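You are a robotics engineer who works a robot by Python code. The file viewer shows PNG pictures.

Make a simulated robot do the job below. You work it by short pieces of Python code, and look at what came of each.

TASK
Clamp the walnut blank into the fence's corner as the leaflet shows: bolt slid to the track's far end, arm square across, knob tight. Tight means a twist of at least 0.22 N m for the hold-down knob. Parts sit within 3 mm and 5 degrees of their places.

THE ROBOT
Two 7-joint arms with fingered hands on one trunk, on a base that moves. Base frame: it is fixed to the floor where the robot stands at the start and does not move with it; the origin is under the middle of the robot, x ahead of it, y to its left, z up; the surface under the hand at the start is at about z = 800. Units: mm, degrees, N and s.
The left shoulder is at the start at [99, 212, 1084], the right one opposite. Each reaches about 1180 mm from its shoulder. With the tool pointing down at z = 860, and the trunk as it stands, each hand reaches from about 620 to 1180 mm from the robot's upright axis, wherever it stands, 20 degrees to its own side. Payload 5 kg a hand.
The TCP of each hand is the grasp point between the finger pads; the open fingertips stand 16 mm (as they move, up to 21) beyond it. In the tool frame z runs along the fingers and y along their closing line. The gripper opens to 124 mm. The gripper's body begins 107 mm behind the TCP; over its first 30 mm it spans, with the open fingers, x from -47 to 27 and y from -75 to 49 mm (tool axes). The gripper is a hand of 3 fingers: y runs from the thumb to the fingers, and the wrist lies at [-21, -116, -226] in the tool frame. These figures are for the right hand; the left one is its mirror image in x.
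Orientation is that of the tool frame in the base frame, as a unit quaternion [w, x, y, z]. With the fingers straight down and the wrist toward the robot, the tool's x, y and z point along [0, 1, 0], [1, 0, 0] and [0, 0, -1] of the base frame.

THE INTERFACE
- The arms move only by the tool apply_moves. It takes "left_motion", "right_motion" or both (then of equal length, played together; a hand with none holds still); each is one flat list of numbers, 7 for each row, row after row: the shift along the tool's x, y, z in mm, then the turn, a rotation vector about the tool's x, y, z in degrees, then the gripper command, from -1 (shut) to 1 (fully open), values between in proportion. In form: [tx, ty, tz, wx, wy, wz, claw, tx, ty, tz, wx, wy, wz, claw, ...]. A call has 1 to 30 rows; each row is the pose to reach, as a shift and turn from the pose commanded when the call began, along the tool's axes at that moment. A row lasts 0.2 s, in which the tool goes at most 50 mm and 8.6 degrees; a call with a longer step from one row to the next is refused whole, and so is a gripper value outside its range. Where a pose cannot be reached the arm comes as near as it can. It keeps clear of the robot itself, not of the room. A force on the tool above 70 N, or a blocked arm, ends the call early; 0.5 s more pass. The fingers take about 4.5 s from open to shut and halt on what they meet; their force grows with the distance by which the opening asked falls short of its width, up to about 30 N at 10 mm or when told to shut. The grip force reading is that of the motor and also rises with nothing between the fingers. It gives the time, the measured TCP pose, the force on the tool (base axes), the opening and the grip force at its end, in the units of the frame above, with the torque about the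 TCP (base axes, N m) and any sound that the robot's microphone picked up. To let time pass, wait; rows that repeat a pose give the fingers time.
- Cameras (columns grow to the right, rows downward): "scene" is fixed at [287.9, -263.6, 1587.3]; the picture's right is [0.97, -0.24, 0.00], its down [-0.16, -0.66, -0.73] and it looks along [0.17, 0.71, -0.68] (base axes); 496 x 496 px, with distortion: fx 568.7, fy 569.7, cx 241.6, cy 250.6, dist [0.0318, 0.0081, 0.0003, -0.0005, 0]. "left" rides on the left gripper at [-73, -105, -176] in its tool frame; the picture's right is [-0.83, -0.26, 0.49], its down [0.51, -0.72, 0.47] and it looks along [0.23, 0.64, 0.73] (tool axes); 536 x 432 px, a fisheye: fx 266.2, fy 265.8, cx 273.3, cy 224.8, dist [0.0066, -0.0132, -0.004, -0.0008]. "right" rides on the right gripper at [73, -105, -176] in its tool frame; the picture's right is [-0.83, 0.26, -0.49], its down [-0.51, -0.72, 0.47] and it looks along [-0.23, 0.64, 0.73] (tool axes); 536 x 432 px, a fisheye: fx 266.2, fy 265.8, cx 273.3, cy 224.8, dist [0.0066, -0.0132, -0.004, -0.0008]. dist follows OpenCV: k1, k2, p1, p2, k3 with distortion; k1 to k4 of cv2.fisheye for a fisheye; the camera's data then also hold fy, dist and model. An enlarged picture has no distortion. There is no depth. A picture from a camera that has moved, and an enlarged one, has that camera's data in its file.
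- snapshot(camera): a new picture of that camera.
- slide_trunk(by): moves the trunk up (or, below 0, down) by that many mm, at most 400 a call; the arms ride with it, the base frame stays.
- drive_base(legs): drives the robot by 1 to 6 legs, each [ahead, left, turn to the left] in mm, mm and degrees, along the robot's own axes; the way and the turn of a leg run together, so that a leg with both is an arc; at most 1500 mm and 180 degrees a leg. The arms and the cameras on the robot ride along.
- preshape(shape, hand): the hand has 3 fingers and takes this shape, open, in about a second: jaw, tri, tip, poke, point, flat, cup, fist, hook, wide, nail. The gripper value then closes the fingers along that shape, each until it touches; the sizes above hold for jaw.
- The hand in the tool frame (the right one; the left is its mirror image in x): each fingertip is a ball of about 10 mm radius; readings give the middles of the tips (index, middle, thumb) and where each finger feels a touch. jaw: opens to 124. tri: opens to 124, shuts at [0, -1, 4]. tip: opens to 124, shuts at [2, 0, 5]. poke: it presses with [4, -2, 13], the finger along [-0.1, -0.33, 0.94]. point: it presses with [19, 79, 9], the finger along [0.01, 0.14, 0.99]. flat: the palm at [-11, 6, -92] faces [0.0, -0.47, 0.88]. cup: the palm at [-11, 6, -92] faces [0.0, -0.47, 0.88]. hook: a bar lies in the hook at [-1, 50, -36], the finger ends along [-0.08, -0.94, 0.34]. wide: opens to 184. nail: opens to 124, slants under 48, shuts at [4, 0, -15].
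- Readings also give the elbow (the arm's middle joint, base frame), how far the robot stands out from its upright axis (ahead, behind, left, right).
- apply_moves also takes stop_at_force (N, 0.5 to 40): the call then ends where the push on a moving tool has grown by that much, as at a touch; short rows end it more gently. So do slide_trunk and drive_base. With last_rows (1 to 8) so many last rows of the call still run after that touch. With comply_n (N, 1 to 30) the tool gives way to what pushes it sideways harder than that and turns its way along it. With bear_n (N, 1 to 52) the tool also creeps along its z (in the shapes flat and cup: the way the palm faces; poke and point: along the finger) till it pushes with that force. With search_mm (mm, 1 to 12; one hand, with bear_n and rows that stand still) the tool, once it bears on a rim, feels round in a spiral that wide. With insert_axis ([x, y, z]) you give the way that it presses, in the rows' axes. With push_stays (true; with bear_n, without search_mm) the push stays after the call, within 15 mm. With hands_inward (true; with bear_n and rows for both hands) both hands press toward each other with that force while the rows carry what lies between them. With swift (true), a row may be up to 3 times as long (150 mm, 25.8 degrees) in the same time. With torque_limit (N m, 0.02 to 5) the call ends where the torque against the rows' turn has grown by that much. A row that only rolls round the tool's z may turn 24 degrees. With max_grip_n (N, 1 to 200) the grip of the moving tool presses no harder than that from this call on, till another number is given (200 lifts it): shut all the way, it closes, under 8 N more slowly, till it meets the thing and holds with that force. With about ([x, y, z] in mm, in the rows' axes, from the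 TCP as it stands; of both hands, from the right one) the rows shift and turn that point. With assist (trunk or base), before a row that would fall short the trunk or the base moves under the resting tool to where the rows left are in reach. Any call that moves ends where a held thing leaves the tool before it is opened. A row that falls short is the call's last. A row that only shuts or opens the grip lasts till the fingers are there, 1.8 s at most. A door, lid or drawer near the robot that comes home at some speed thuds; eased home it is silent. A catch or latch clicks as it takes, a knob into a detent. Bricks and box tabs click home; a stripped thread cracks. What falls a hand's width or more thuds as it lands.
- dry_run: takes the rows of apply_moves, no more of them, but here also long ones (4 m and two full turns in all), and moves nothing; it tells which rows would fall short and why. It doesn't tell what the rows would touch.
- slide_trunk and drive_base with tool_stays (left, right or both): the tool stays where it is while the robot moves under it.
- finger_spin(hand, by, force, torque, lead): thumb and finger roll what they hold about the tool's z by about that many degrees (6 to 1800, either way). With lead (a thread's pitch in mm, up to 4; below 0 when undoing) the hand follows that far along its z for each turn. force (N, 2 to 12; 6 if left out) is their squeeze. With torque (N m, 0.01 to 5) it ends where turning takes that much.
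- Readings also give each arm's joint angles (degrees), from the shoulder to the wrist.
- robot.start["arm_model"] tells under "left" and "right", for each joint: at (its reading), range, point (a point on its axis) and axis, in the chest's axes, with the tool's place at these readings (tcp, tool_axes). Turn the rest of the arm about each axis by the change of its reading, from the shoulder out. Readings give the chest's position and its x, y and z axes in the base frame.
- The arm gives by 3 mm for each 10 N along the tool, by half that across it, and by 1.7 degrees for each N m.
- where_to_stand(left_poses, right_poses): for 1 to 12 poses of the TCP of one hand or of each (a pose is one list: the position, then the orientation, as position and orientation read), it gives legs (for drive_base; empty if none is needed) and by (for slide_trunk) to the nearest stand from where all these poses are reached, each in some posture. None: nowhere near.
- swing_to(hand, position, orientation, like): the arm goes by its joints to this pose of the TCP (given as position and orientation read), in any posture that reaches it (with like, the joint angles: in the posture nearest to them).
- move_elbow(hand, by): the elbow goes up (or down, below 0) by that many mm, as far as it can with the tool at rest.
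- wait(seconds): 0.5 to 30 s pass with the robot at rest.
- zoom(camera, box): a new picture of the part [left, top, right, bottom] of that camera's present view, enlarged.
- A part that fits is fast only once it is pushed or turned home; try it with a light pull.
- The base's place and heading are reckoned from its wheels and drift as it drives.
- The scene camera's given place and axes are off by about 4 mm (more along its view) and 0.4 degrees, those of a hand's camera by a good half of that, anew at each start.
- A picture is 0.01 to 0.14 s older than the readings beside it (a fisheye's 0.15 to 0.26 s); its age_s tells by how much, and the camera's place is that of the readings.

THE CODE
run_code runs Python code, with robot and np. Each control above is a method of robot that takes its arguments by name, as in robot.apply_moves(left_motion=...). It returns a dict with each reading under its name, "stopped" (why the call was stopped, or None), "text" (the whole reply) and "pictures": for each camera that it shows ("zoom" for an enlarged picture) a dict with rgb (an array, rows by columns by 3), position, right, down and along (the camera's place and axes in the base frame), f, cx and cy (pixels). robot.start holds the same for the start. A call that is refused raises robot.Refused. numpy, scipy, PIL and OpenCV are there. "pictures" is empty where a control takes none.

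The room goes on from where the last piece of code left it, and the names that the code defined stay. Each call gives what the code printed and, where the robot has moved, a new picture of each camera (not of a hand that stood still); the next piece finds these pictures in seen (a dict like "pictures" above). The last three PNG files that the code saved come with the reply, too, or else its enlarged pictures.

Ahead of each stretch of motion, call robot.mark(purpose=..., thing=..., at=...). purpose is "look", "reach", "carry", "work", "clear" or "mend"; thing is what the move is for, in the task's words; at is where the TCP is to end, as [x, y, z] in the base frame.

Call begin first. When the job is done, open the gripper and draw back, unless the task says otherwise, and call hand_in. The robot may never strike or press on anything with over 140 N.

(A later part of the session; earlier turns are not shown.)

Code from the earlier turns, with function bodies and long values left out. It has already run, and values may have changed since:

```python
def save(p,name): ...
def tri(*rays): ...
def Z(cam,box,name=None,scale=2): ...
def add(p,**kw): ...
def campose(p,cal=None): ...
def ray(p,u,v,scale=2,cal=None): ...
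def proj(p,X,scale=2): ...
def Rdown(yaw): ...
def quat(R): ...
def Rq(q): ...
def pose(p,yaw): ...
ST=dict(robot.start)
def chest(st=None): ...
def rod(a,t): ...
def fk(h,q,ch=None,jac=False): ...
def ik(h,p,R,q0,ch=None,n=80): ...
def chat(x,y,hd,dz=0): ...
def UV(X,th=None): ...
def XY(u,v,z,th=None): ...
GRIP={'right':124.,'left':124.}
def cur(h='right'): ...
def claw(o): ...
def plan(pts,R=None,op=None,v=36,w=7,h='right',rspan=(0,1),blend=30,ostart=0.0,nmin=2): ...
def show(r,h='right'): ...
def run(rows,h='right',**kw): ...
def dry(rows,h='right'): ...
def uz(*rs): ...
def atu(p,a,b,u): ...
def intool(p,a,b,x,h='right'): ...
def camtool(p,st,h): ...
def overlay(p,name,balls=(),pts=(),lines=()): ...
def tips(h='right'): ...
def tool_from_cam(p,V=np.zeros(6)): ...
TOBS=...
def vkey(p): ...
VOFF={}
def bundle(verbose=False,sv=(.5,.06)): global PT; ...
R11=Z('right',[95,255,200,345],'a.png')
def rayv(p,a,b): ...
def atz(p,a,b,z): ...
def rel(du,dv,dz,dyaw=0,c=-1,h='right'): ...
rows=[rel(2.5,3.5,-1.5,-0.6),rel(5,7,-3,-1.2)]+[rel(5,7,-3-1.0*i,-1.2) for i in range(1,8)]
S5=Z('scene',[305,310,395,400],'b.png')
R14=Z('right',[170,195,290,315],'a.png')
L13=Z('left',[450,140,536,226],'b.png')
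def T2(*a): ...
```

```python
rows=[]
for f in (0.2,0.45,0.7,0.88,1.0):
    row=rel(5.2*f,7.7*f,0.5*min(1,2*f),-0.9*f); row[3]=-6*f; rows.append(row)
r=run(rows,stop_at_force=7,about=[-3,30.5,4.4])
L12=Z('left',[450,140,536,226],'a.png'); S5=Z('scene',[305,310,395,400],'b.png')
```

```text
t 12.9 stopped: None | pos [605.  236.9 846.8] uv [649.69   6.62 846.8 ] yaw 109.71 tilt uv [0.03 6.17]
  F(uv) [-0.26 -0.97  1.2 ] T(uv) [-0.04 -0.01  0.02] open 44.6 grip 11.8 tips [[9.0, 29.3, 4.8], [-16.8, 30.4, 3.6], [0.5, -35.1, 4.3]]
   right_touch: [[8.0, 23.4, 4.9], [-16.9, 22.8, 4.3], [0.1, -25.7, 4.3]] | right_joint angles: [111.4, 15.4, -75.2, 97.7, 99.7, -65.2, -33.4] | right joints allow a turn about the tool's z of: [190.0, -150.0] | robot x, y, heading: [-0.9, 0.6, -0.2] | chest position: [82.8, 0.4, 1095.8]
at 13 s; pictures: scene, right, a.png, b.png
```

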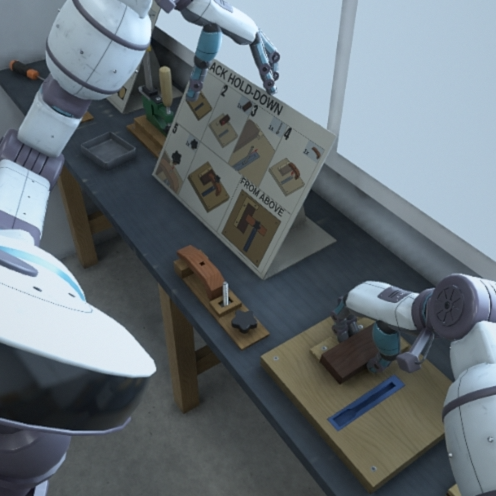

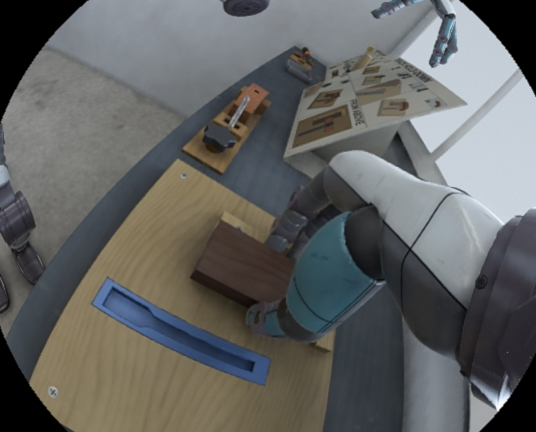

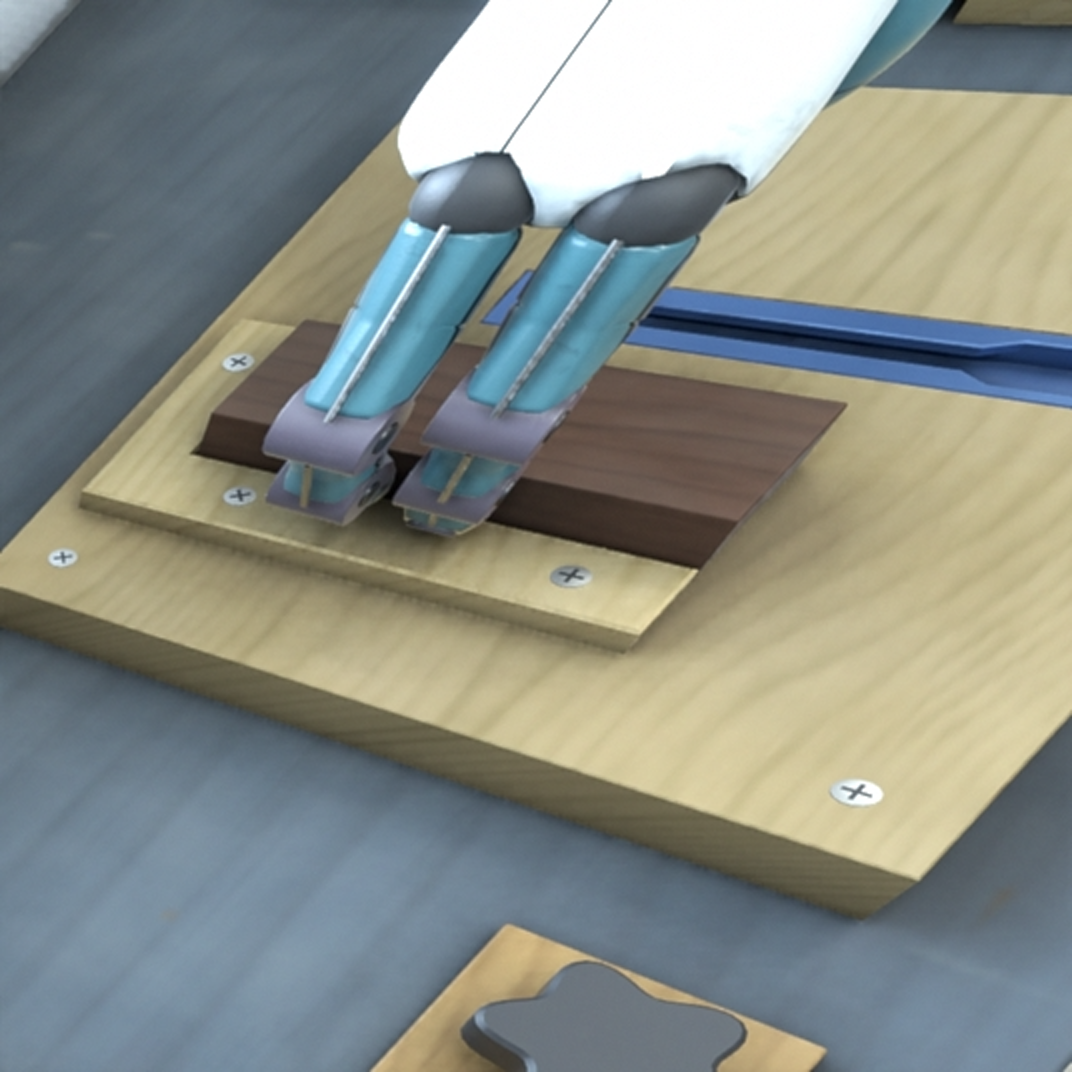

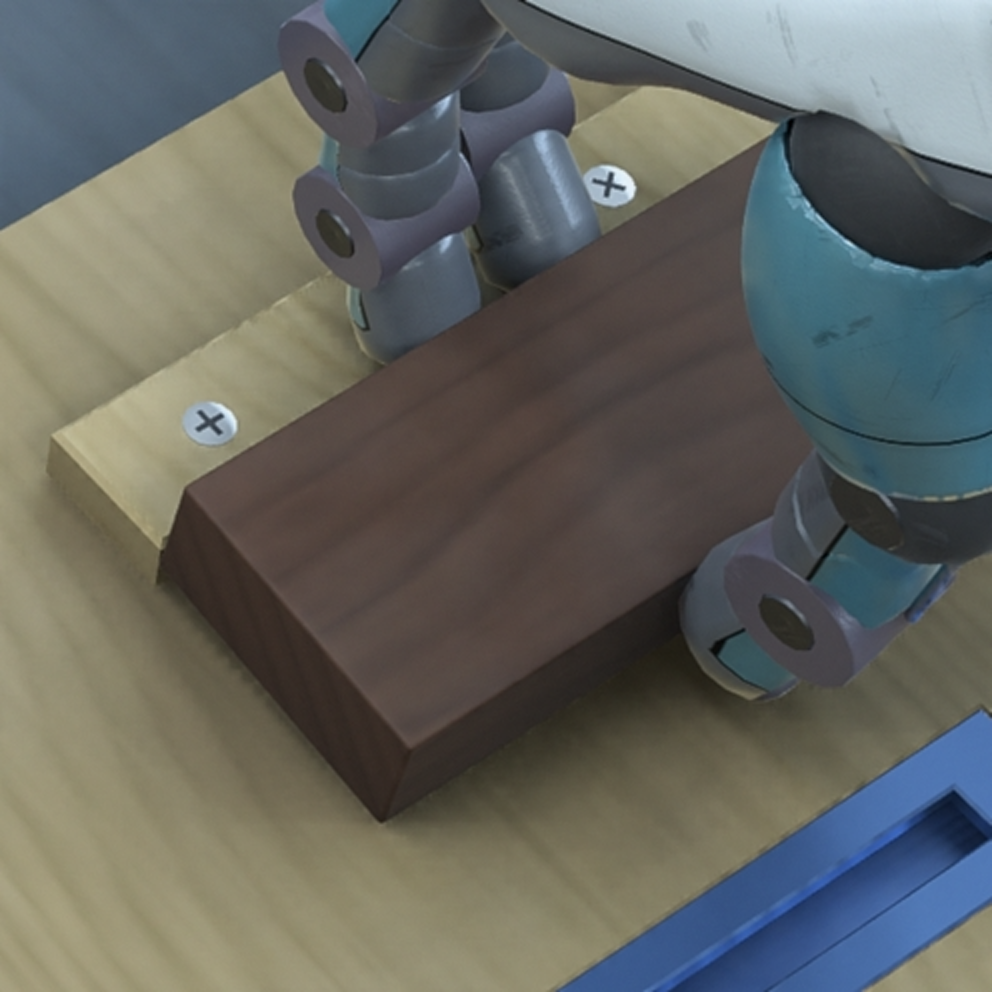

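```python
robot.mark(purpose='clear',thing='walnut blank',at=[float(x) for x in XY(649,0,900)])
r=run([[0,0,0,0,0,0,claw(62)]])
L12=Z('left',[450,140,536,226],'a.png'); S5=Z('scene',[305,310,395,400],'b.png'); R14=Z('right',[170,195,290,315],'c.png')
```

```text
t 14.4 stopped: None | pos [606.  238.1 845.9] uv [651.06   7.39 845.9 ] yaw 110.08 tilt uv [0.23 6.13]
  F(uv) [0.05 0.41 0.4 ] T(uv) [-0.02  0.02 -0.02] open 62.3 grip 0.0 tips [[8.7, 41.4, 5.3], [-16.5, 40.2, 3.3], [0.7, -42.0, 3.7]]
   right_mean force: [0.07, -0.83, 0.97] | right_joint angles: [111.4, 15.3, -75.2, 97.6, 99.6, -65.3, -33.6] | right joints allow a turn about the tool's z of: [190.0, -150.0] | robot x, y, heading: [-0.9, 0.6, -0.2] | chest position: [82.9, 0.7, 1095.7]
at 14 s; pictures: scene, right, a.png, b.png, c.png
```

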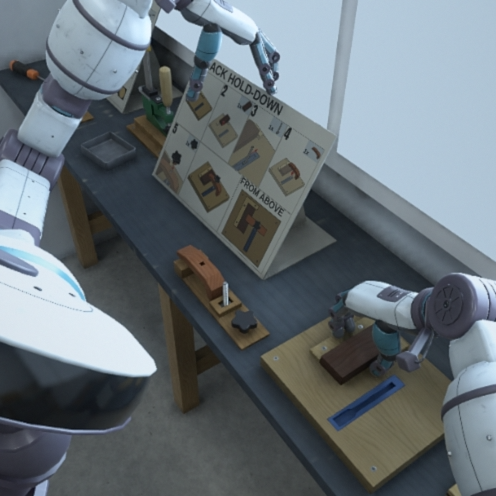

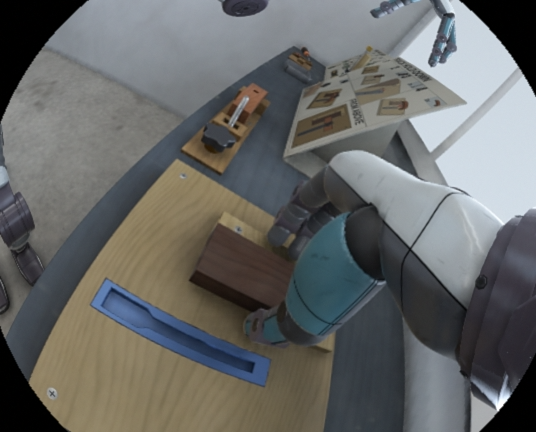

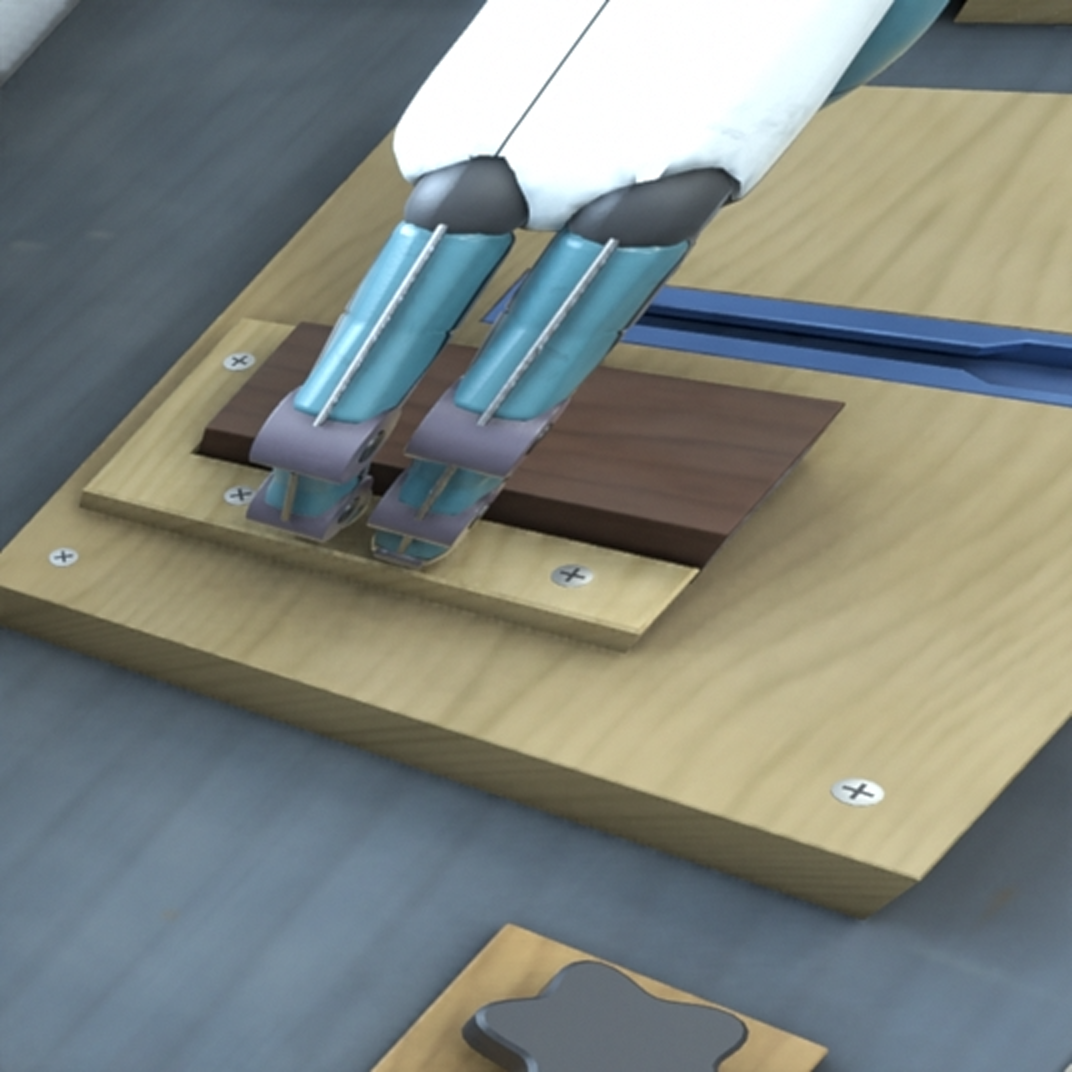

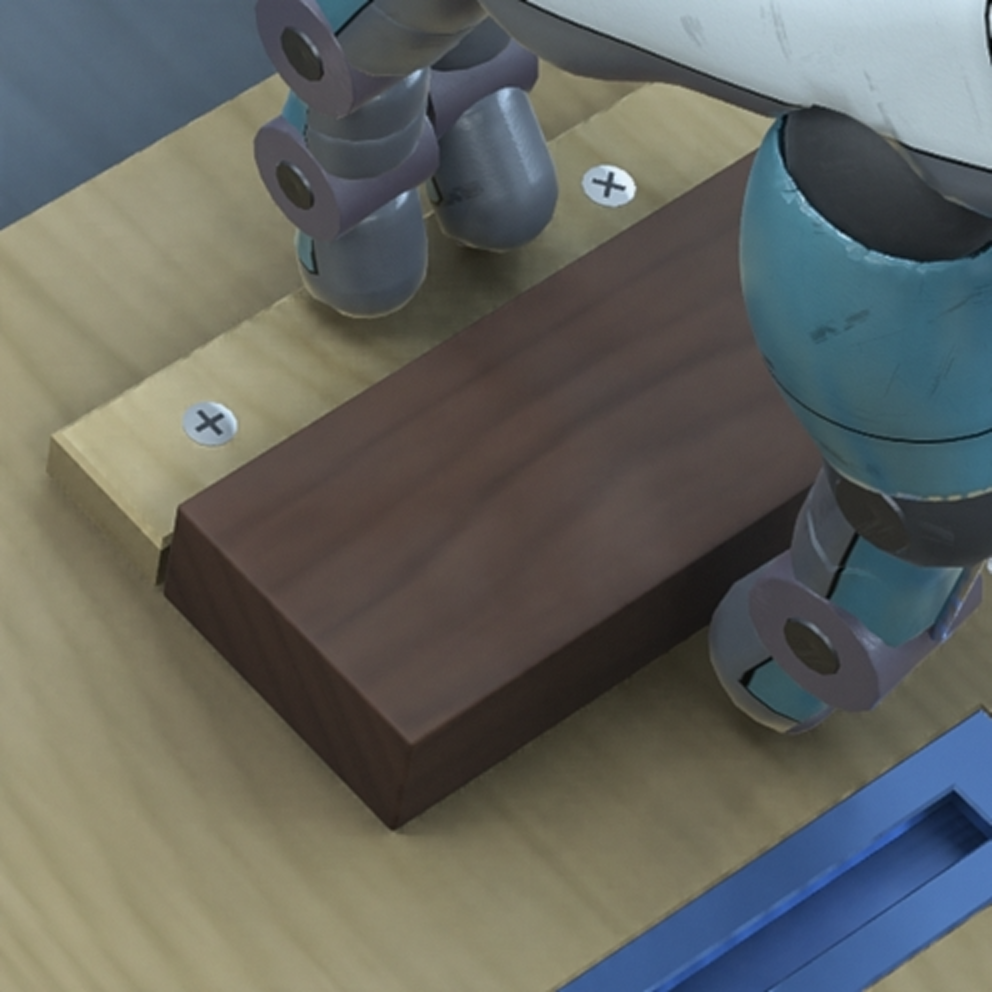

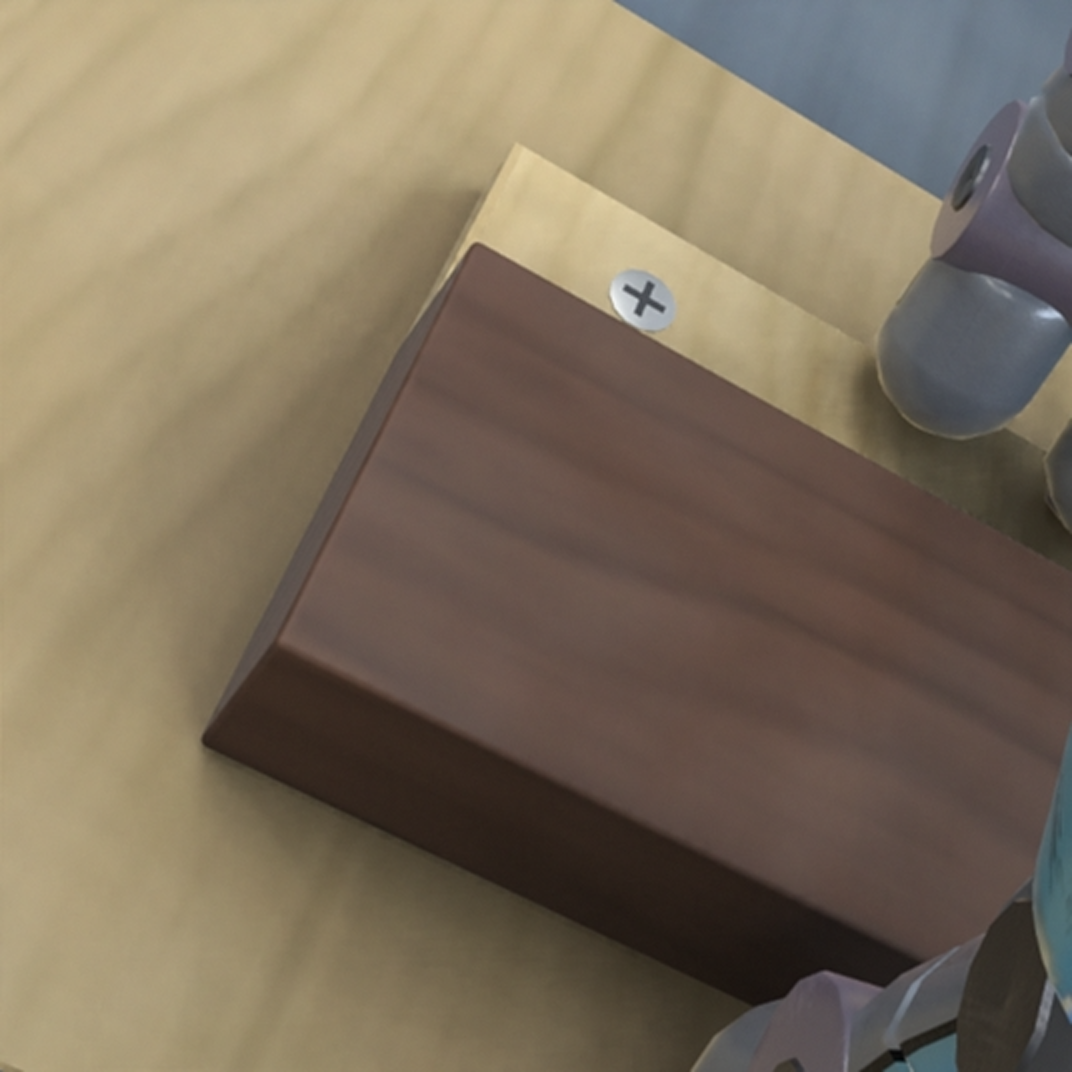

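```python
print('NL top',T2((S5,179,505),(L12,726,536)),'NR top',T2((S5,413,742),(L12,845,402)),UV(atz(L12,205,429,844.4)),UV(atz(L12,298,322,844.4)))
robot.mark(purpose='work',thing='walnut blank',at=[float(x) for x in XY(651,17,846)])
c=claw(62)
rows=[rel(0.1*d,d,0.3,0,c) for d in (3,6,7.5,9,10,11)]
r=run(rows,stop_at_force=4)
L12=Z('left',[450,140,536,226],'a.png'); S5=Z('scene',[305,310,395,400],'b.png')
```

```text
NL top (array([589.7 ,  29.59, 845.7 ]), [0.22, 0.22]) NR top (array([590.14, -20.01, 846.22]), [0.16, 0.16]) [709.    29.77 844.4 ] [710.34 -20.13 844.4 ]
t 16.1 stopped: None | pos [604.6 247.9 846.6] uv [653.23  17.05 846.6 ] yaw 109.95 tilt uv [0.22 6.01]
  F(uv) [-0.27 -3.53 -1.4 ] T(uv) [-0.01  0.03 -0.01] open 63.9 grip 0.2 tips [[8.7, 39.7, 5.0], [-15.7, 40.9, 3.8], [-0.3, -45.0, 3.7]]
   right_touch: [-, -, [-0.1, -35.4, 4.5]] | right_joint angles: [111.5, 14.2, -75.4, 97.1, 99.0, -65.2, -32.9] | right joints allow a turn about the tool's z of: [190.0, -150.0] | robot x, y, heading: [-0.9, 0.6, -0.2] | chest position: [83.0, 0.3, 1095.7]
at 16 s; pictures: scene, right, a.png, b.png
```

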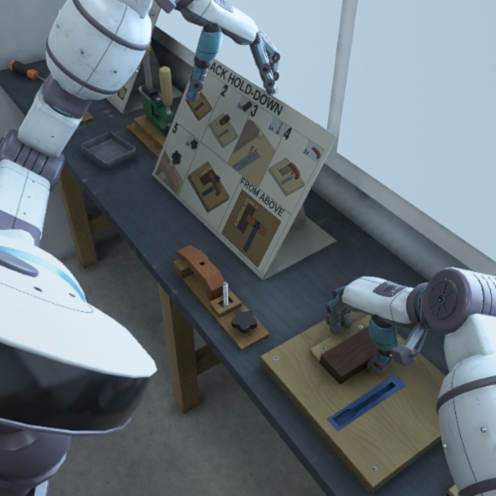

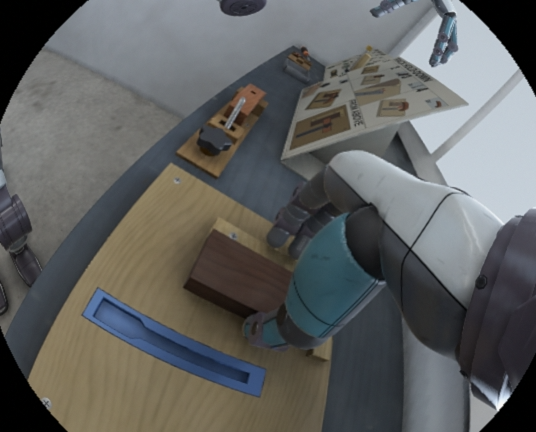

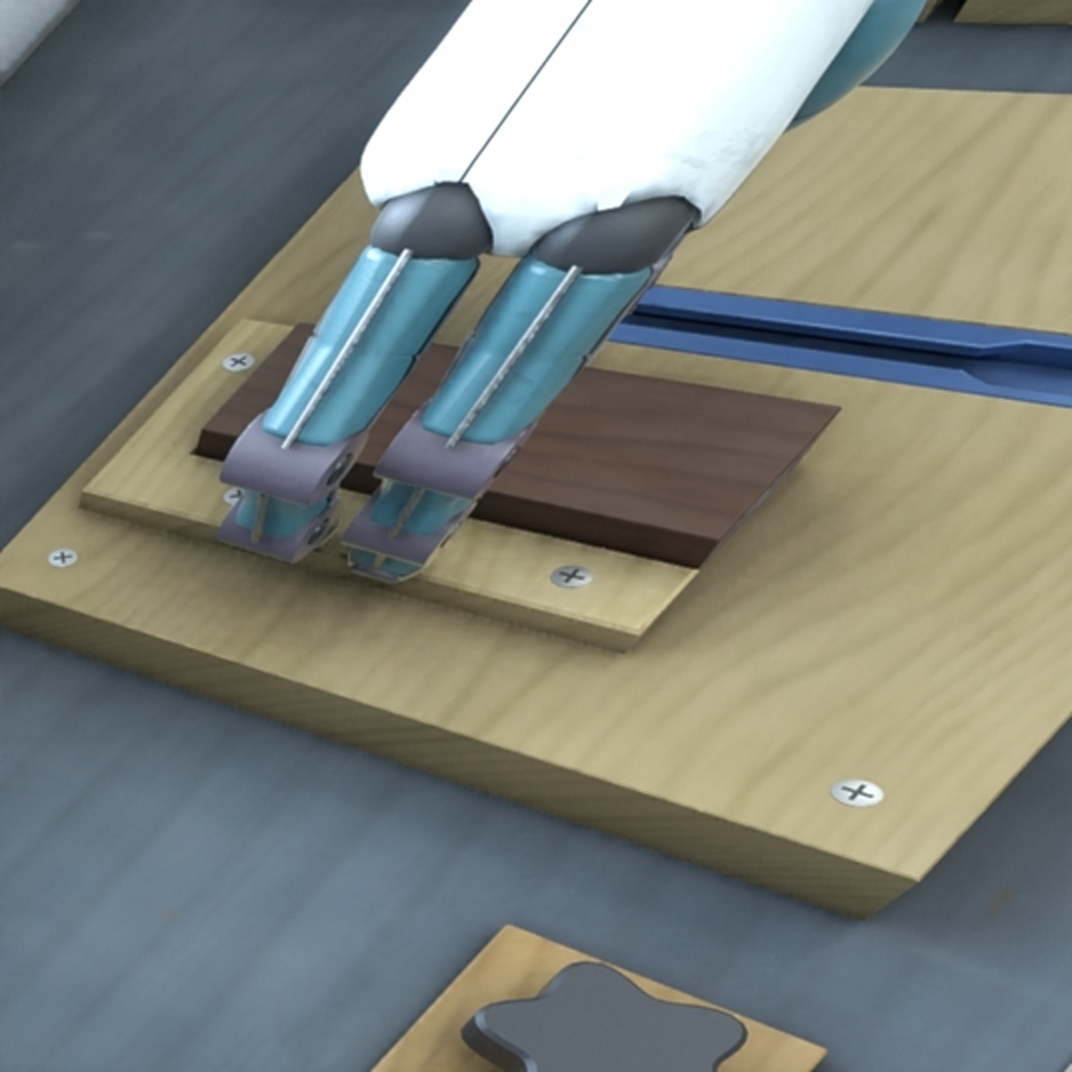

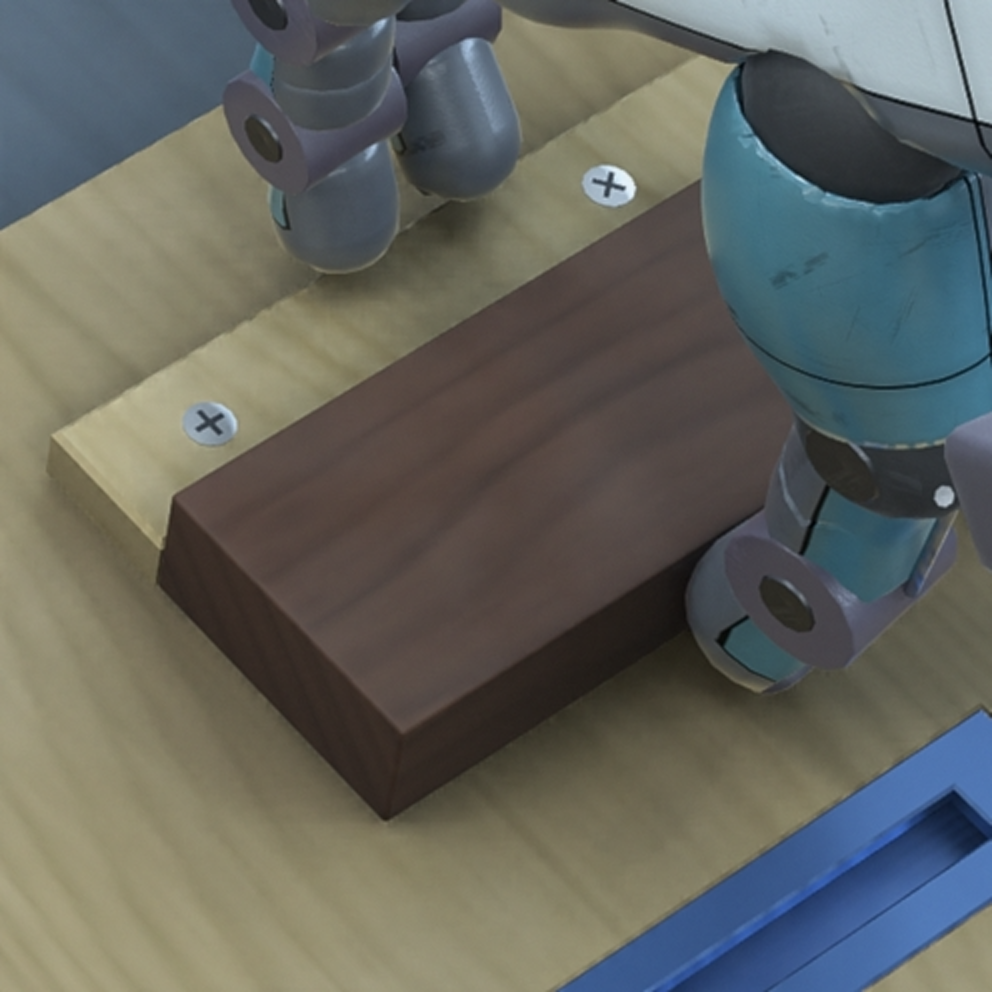

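```python
robot.mark(purpose='clear',thing='walnut blank',at=[float(x) for x in XY(640,15,905)])
rows=plan([XY(653,9,850),XY(652,8,875),XY(640,15,905)],Rdown(100),70,v=22,blend=10,rspan=(0.3,1))
r=run(rows)
robot.mark(purpose='reach',thing='bolt',at=[float(x) for x in XY(540,231,845)])
r=robot.preshape(shape='tip',hand='right'); GRIP['right']=124; show(r)
o,d=rayv(R11,445,357); o=UV(o);d=UV(d); print('floor',o+d*(-55.9-o[1])/d[1])
rows=plan([XY(545,215,915),XY(540,231,895)],Rdown(45),26,v=20); print(len(rows)); dry(rows)
rows=plan([XY(540,231,895),XY(540,231,845)],Rdown(45),26,v=20,rspan=(0,.7)); dry(rows)
R15=Z('right',[90,130,330,400],'a.png'); S6=Z('scene',[300,270,430,400],'b.png')
```

```text
t 17.4 stopped: None | pos [590.8 241.1 904. ] uv [637.91  15.59 904.  ] yaw 99.87 tilt uv [-0.08  0.14]
  F(uv) [-0.35 -0.08  0.4 ] T(uv) [-0.04 -0.01  0.  ] open 68.5 grip 0.0 tips [[9.0, 43.7, 5.0], [-16.2, 45.2, 3.9], [-0.3, -45.0, 3.7]]
   right_joint angles: [119.4, 14.6, -76.9, 102.2, 94.8, -66.3, -14.5] | right joints allow a turn about the tool's z of: [180.0, -160.0] | robot x, y, heading: [-0.9, 0.6, -0.2] | chest position: [82.8, 0.6, 1095.8]
t 18.3 stopped: None | pos [591.4 242.3 903.6] uv [638.9  16.5 903.6] yaw 99.98 tilt uv [-0.05  0.25]
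  F(uv) [0.4  1.34 0.3 ] T(uv) [ 0.    0.   -0.01] open 119.1 grip 0.0 tips [[0.3, 66.8, 4.1], [-12.3, -4.1, -53.7], [-0.1, -72.4, 1.7]]
   right_joint angles: [119.4, 14.6, -76.9, 102.1, 94.8, -66.3, -14.6] | robot x, y, heading: [-0.9, 0.6, -0.2] | chest position: [82.9, 0.7, 1095.8]
floor [541.6  -55.9  816.73]
17
every row is in reach
right fingertips at the last pose, as now bent (base frame): [[470.0, 454.0, 892.0], [429.0, 395.0, 950.0], [372.0, 356.0, 894.0]]
every row is in reach
right fingertips at the last pose, as now bent (base frame): [[470.0, 454.0, 842.0], [429.0, 395.0, 900.0], [372.0, 356.0, 844.0]]
at 18 s; pictures: scene, right, a.png, b.png
```

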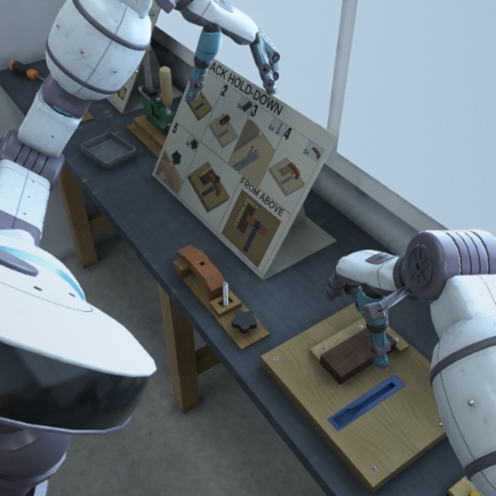

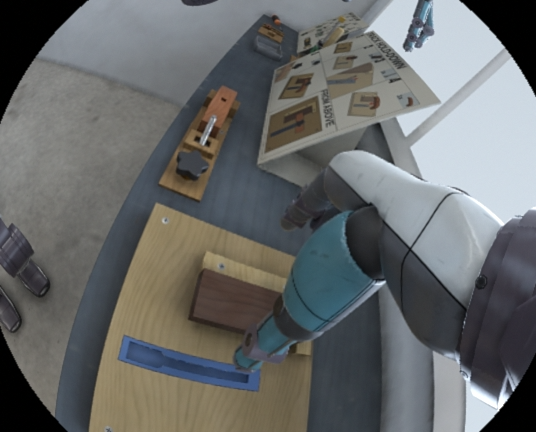

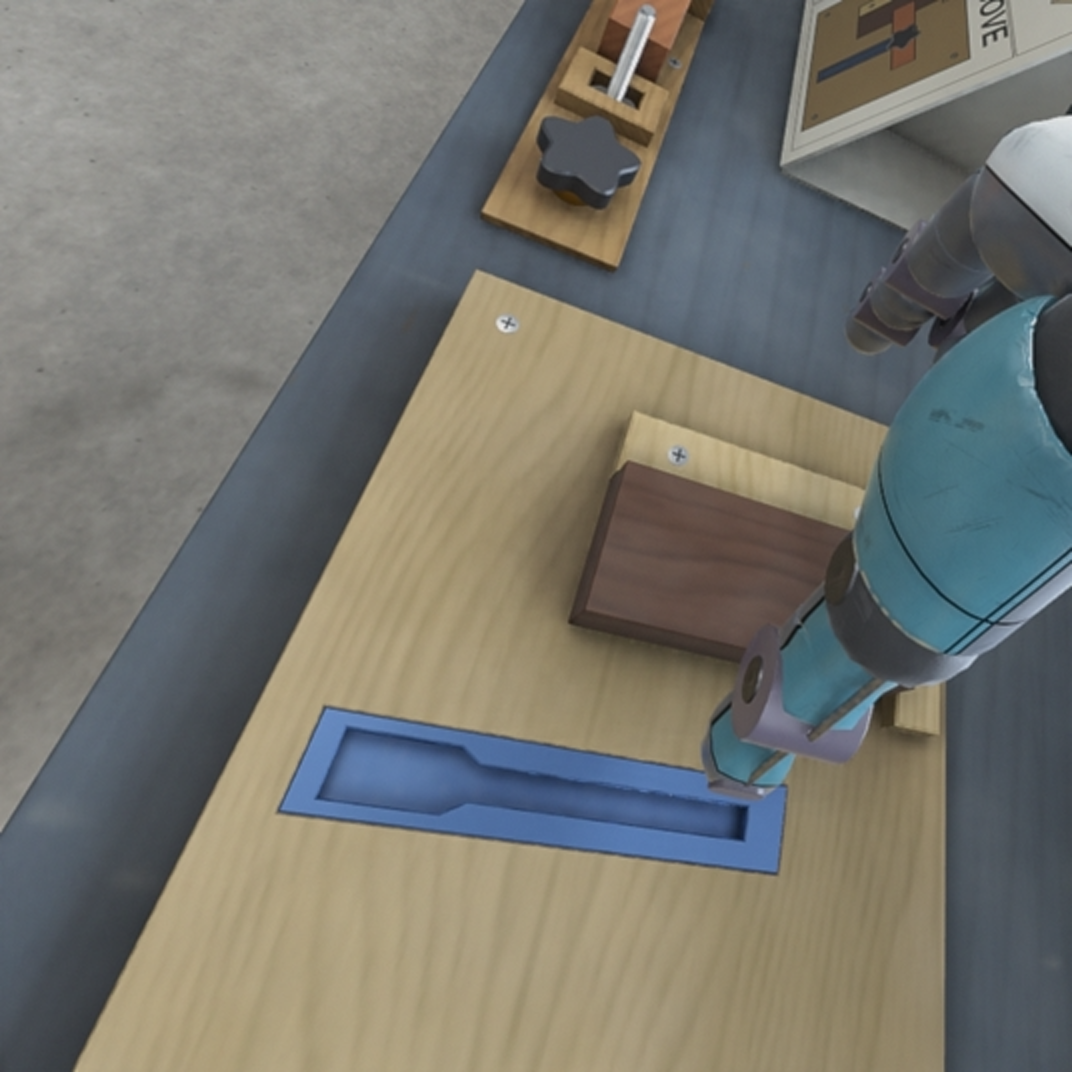

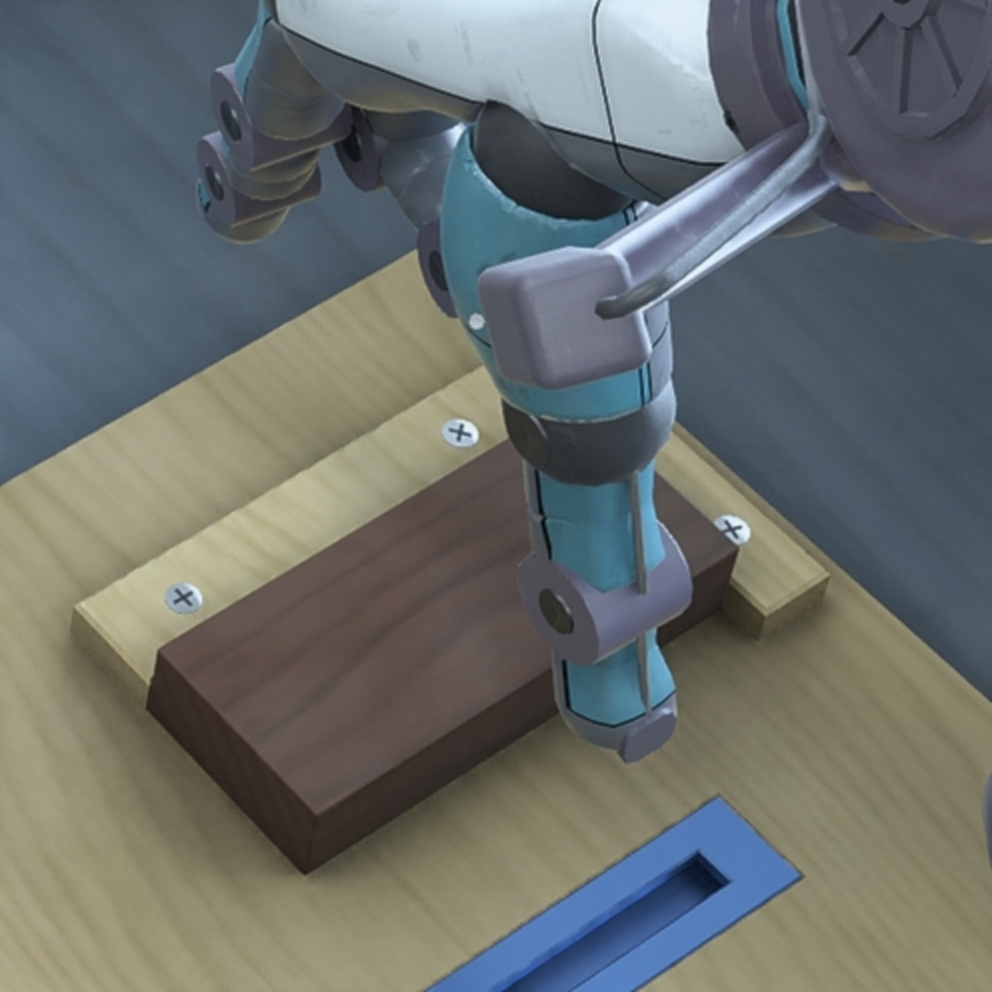

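```python
add(R15,scrNL=(507,323),f2=(679,455),tNL=(325,706),tNR=(278,812),tFR=(779,874),bNL=(477,269),btop=(648,10),tscr=(674,63))
rows=plan([XY(545,215,912),XY(540,231,890)],Rdown(45),26,v=20)
r=run(rows)
R16=Z('right',[130,200,330,400]); overlay(R16,'a.png',tips()); L14=Z('left',[440,220,536,330]); overlay(L14,'b.png',tips()); S7=Z('scene',[185,240,275,340]); overlay(S7,'c.png',tips())
```

```text
t 22.2 stopped: None | pos [421.6 407.3 890.3] uv [538.76 231.04 890.3 ] yaw 45.44 tilt uv [-0.08 -0.08]
  F(uv) [-0.28  0.11  0.4 ] T(uv) [0.02 0.   0.03] open 26.1 grip 0.1 tips [[1.7, 22.7, 4.8], [-12.6, -4.1, -57.0], [-0.6, -24.2, 3.5]]
   right_joint angles: [130.4, -11.2, -88.3, 110.8, 57.8, -81.5, 79.6] | right joints allow a turn about the tool's z of: [50.0, -140.0] | robot x, y, heading: [-0.9, 0.6, -0.2] | chest position: [82.8, 0.7, 1095.8]
at 22 s; pictures: scene, right, a.png, b.png, c.png
```

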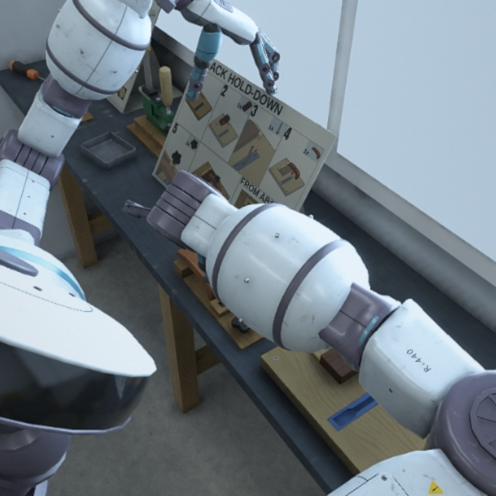

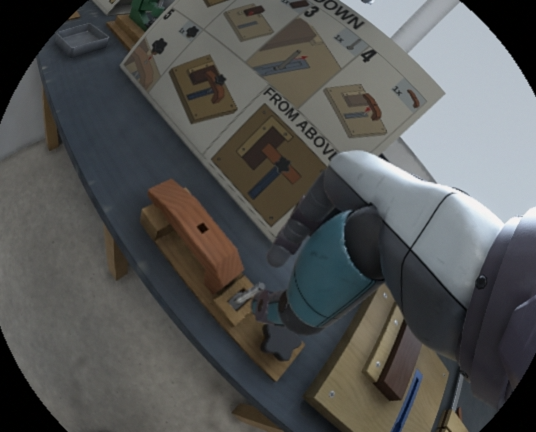

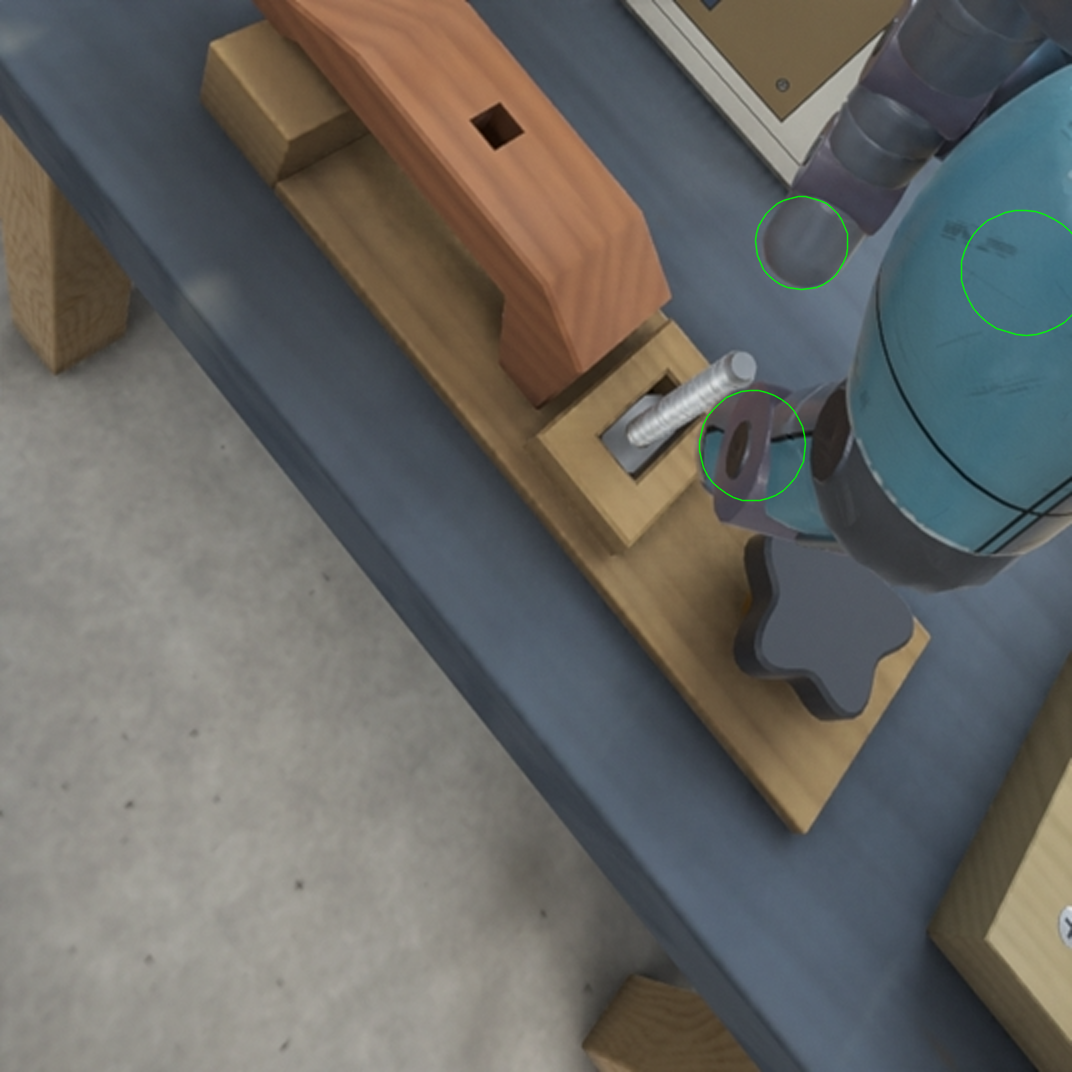

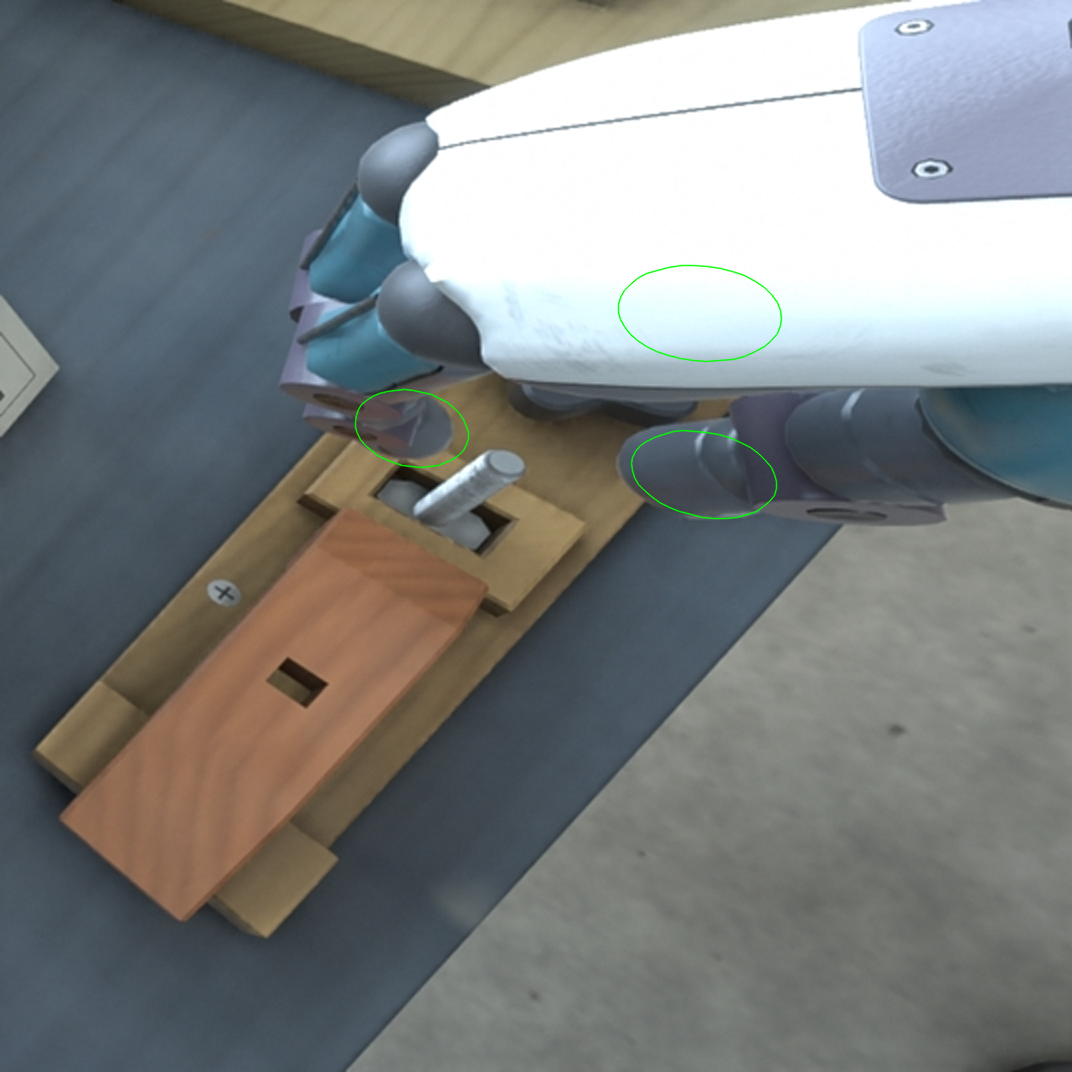

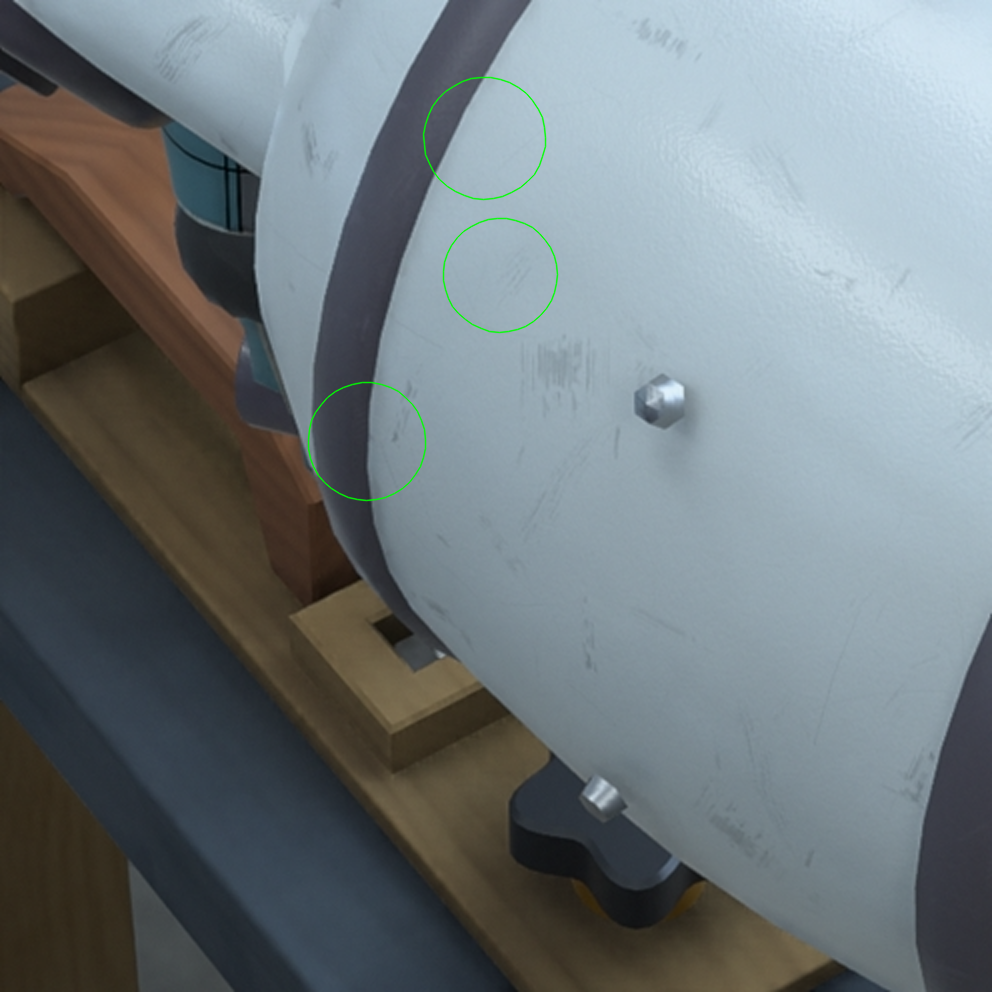

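```python
add(R16,hFL=(501,102),hFR=(524,130),hNR=(494,151),hNL=(470,122),pFL=(667,369),pNL=(598,437),pNR=(635,481),btop=(741,366),aNR=(579,374),aFR=(671,299),trFR=(931,636),bNL=(987,939))
L14['ep']=1
add(L14,btop=(506,463),tscr=(224,592),hFR=(289,657),hNR=(328,684),hNL=(306,708),hFL=(266,680),aFL=(61,819),aNL=(183,921))
tp=ST['right_fingertips']
TOBS+=[(R16,R16,np.array(tp[0]),(806,244),0.6),(L14,R16,np.array(tp[0]),(404,426),1.2),(L14,R16,np.array(tp[2]),(688,469),1.2)]
bundle()
for k in ('btop','tFL','tNL','tNR','tFR','fin','hFL','hNR'): print(k,UV(PT[k]))
def toolfit(p): return tool_from_cam(p,VOFF.get(vkey(p),np.zeros(6)))
p0,R0=toolfit(R16); print('tool',UV(p0),UV(tool_from_cam(R16)[0]),'bolt in tool',R0.T@(PT['btop']-p0))
R17=Z('right',[215,235,305,325],'a.png')
```

```text
cost 112.41075048177723 208 {'scene': array([-0.4 , -0.55,  1.  , -0.08,  0.02, -0.22]), 'left': array([ 1.68,  0.06, -0.76, -0.21,  0.07,  0.04]), 'right': array([ 0.18, -0.08, -3.39, -0.18, -0.08, -0.04])}
[[ 0.12 -0.05  0.   -0.01  0.    0.  ]
 [ 0.03  0.06 -0.03 -0.01  0.01  0.  ]
 [-0.02 -0.3   0.55  0.02 -0.    0.04]
 [-0.06 -0.3   0.05  0.06  0.01  0.03]
 [-0.01  0.26 -1.05 -0.06 -0.04 -0.04]
 [ 0.14  0.54  0.54 -0.01  0.01 -0.04]
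 [ 0.13 -1.26 -1.62  0.02  0.01  0.  ]
 [-0.62  0.39  0.48 -0.04 -0.01  0.01]]
btop [539.48 230.45 867.13]
tFL [674.16 -52.55 824.45]
tNL [534.51 -52.45 824.45]
tNR [534.51 -76.35 824.42]
tFR [674.24 -76.35 824.45]
fin [709.11  30.5  833.54]
hFL [544.27 311.73 851.99]
hNR [535.11 302.8  851.77]
tool [540.21 230.29 890.38] [539.69 229.92 890.65] bolt in tool [ 0.45 -0.58 23.25]
at 22 s; pictures: a.png
```

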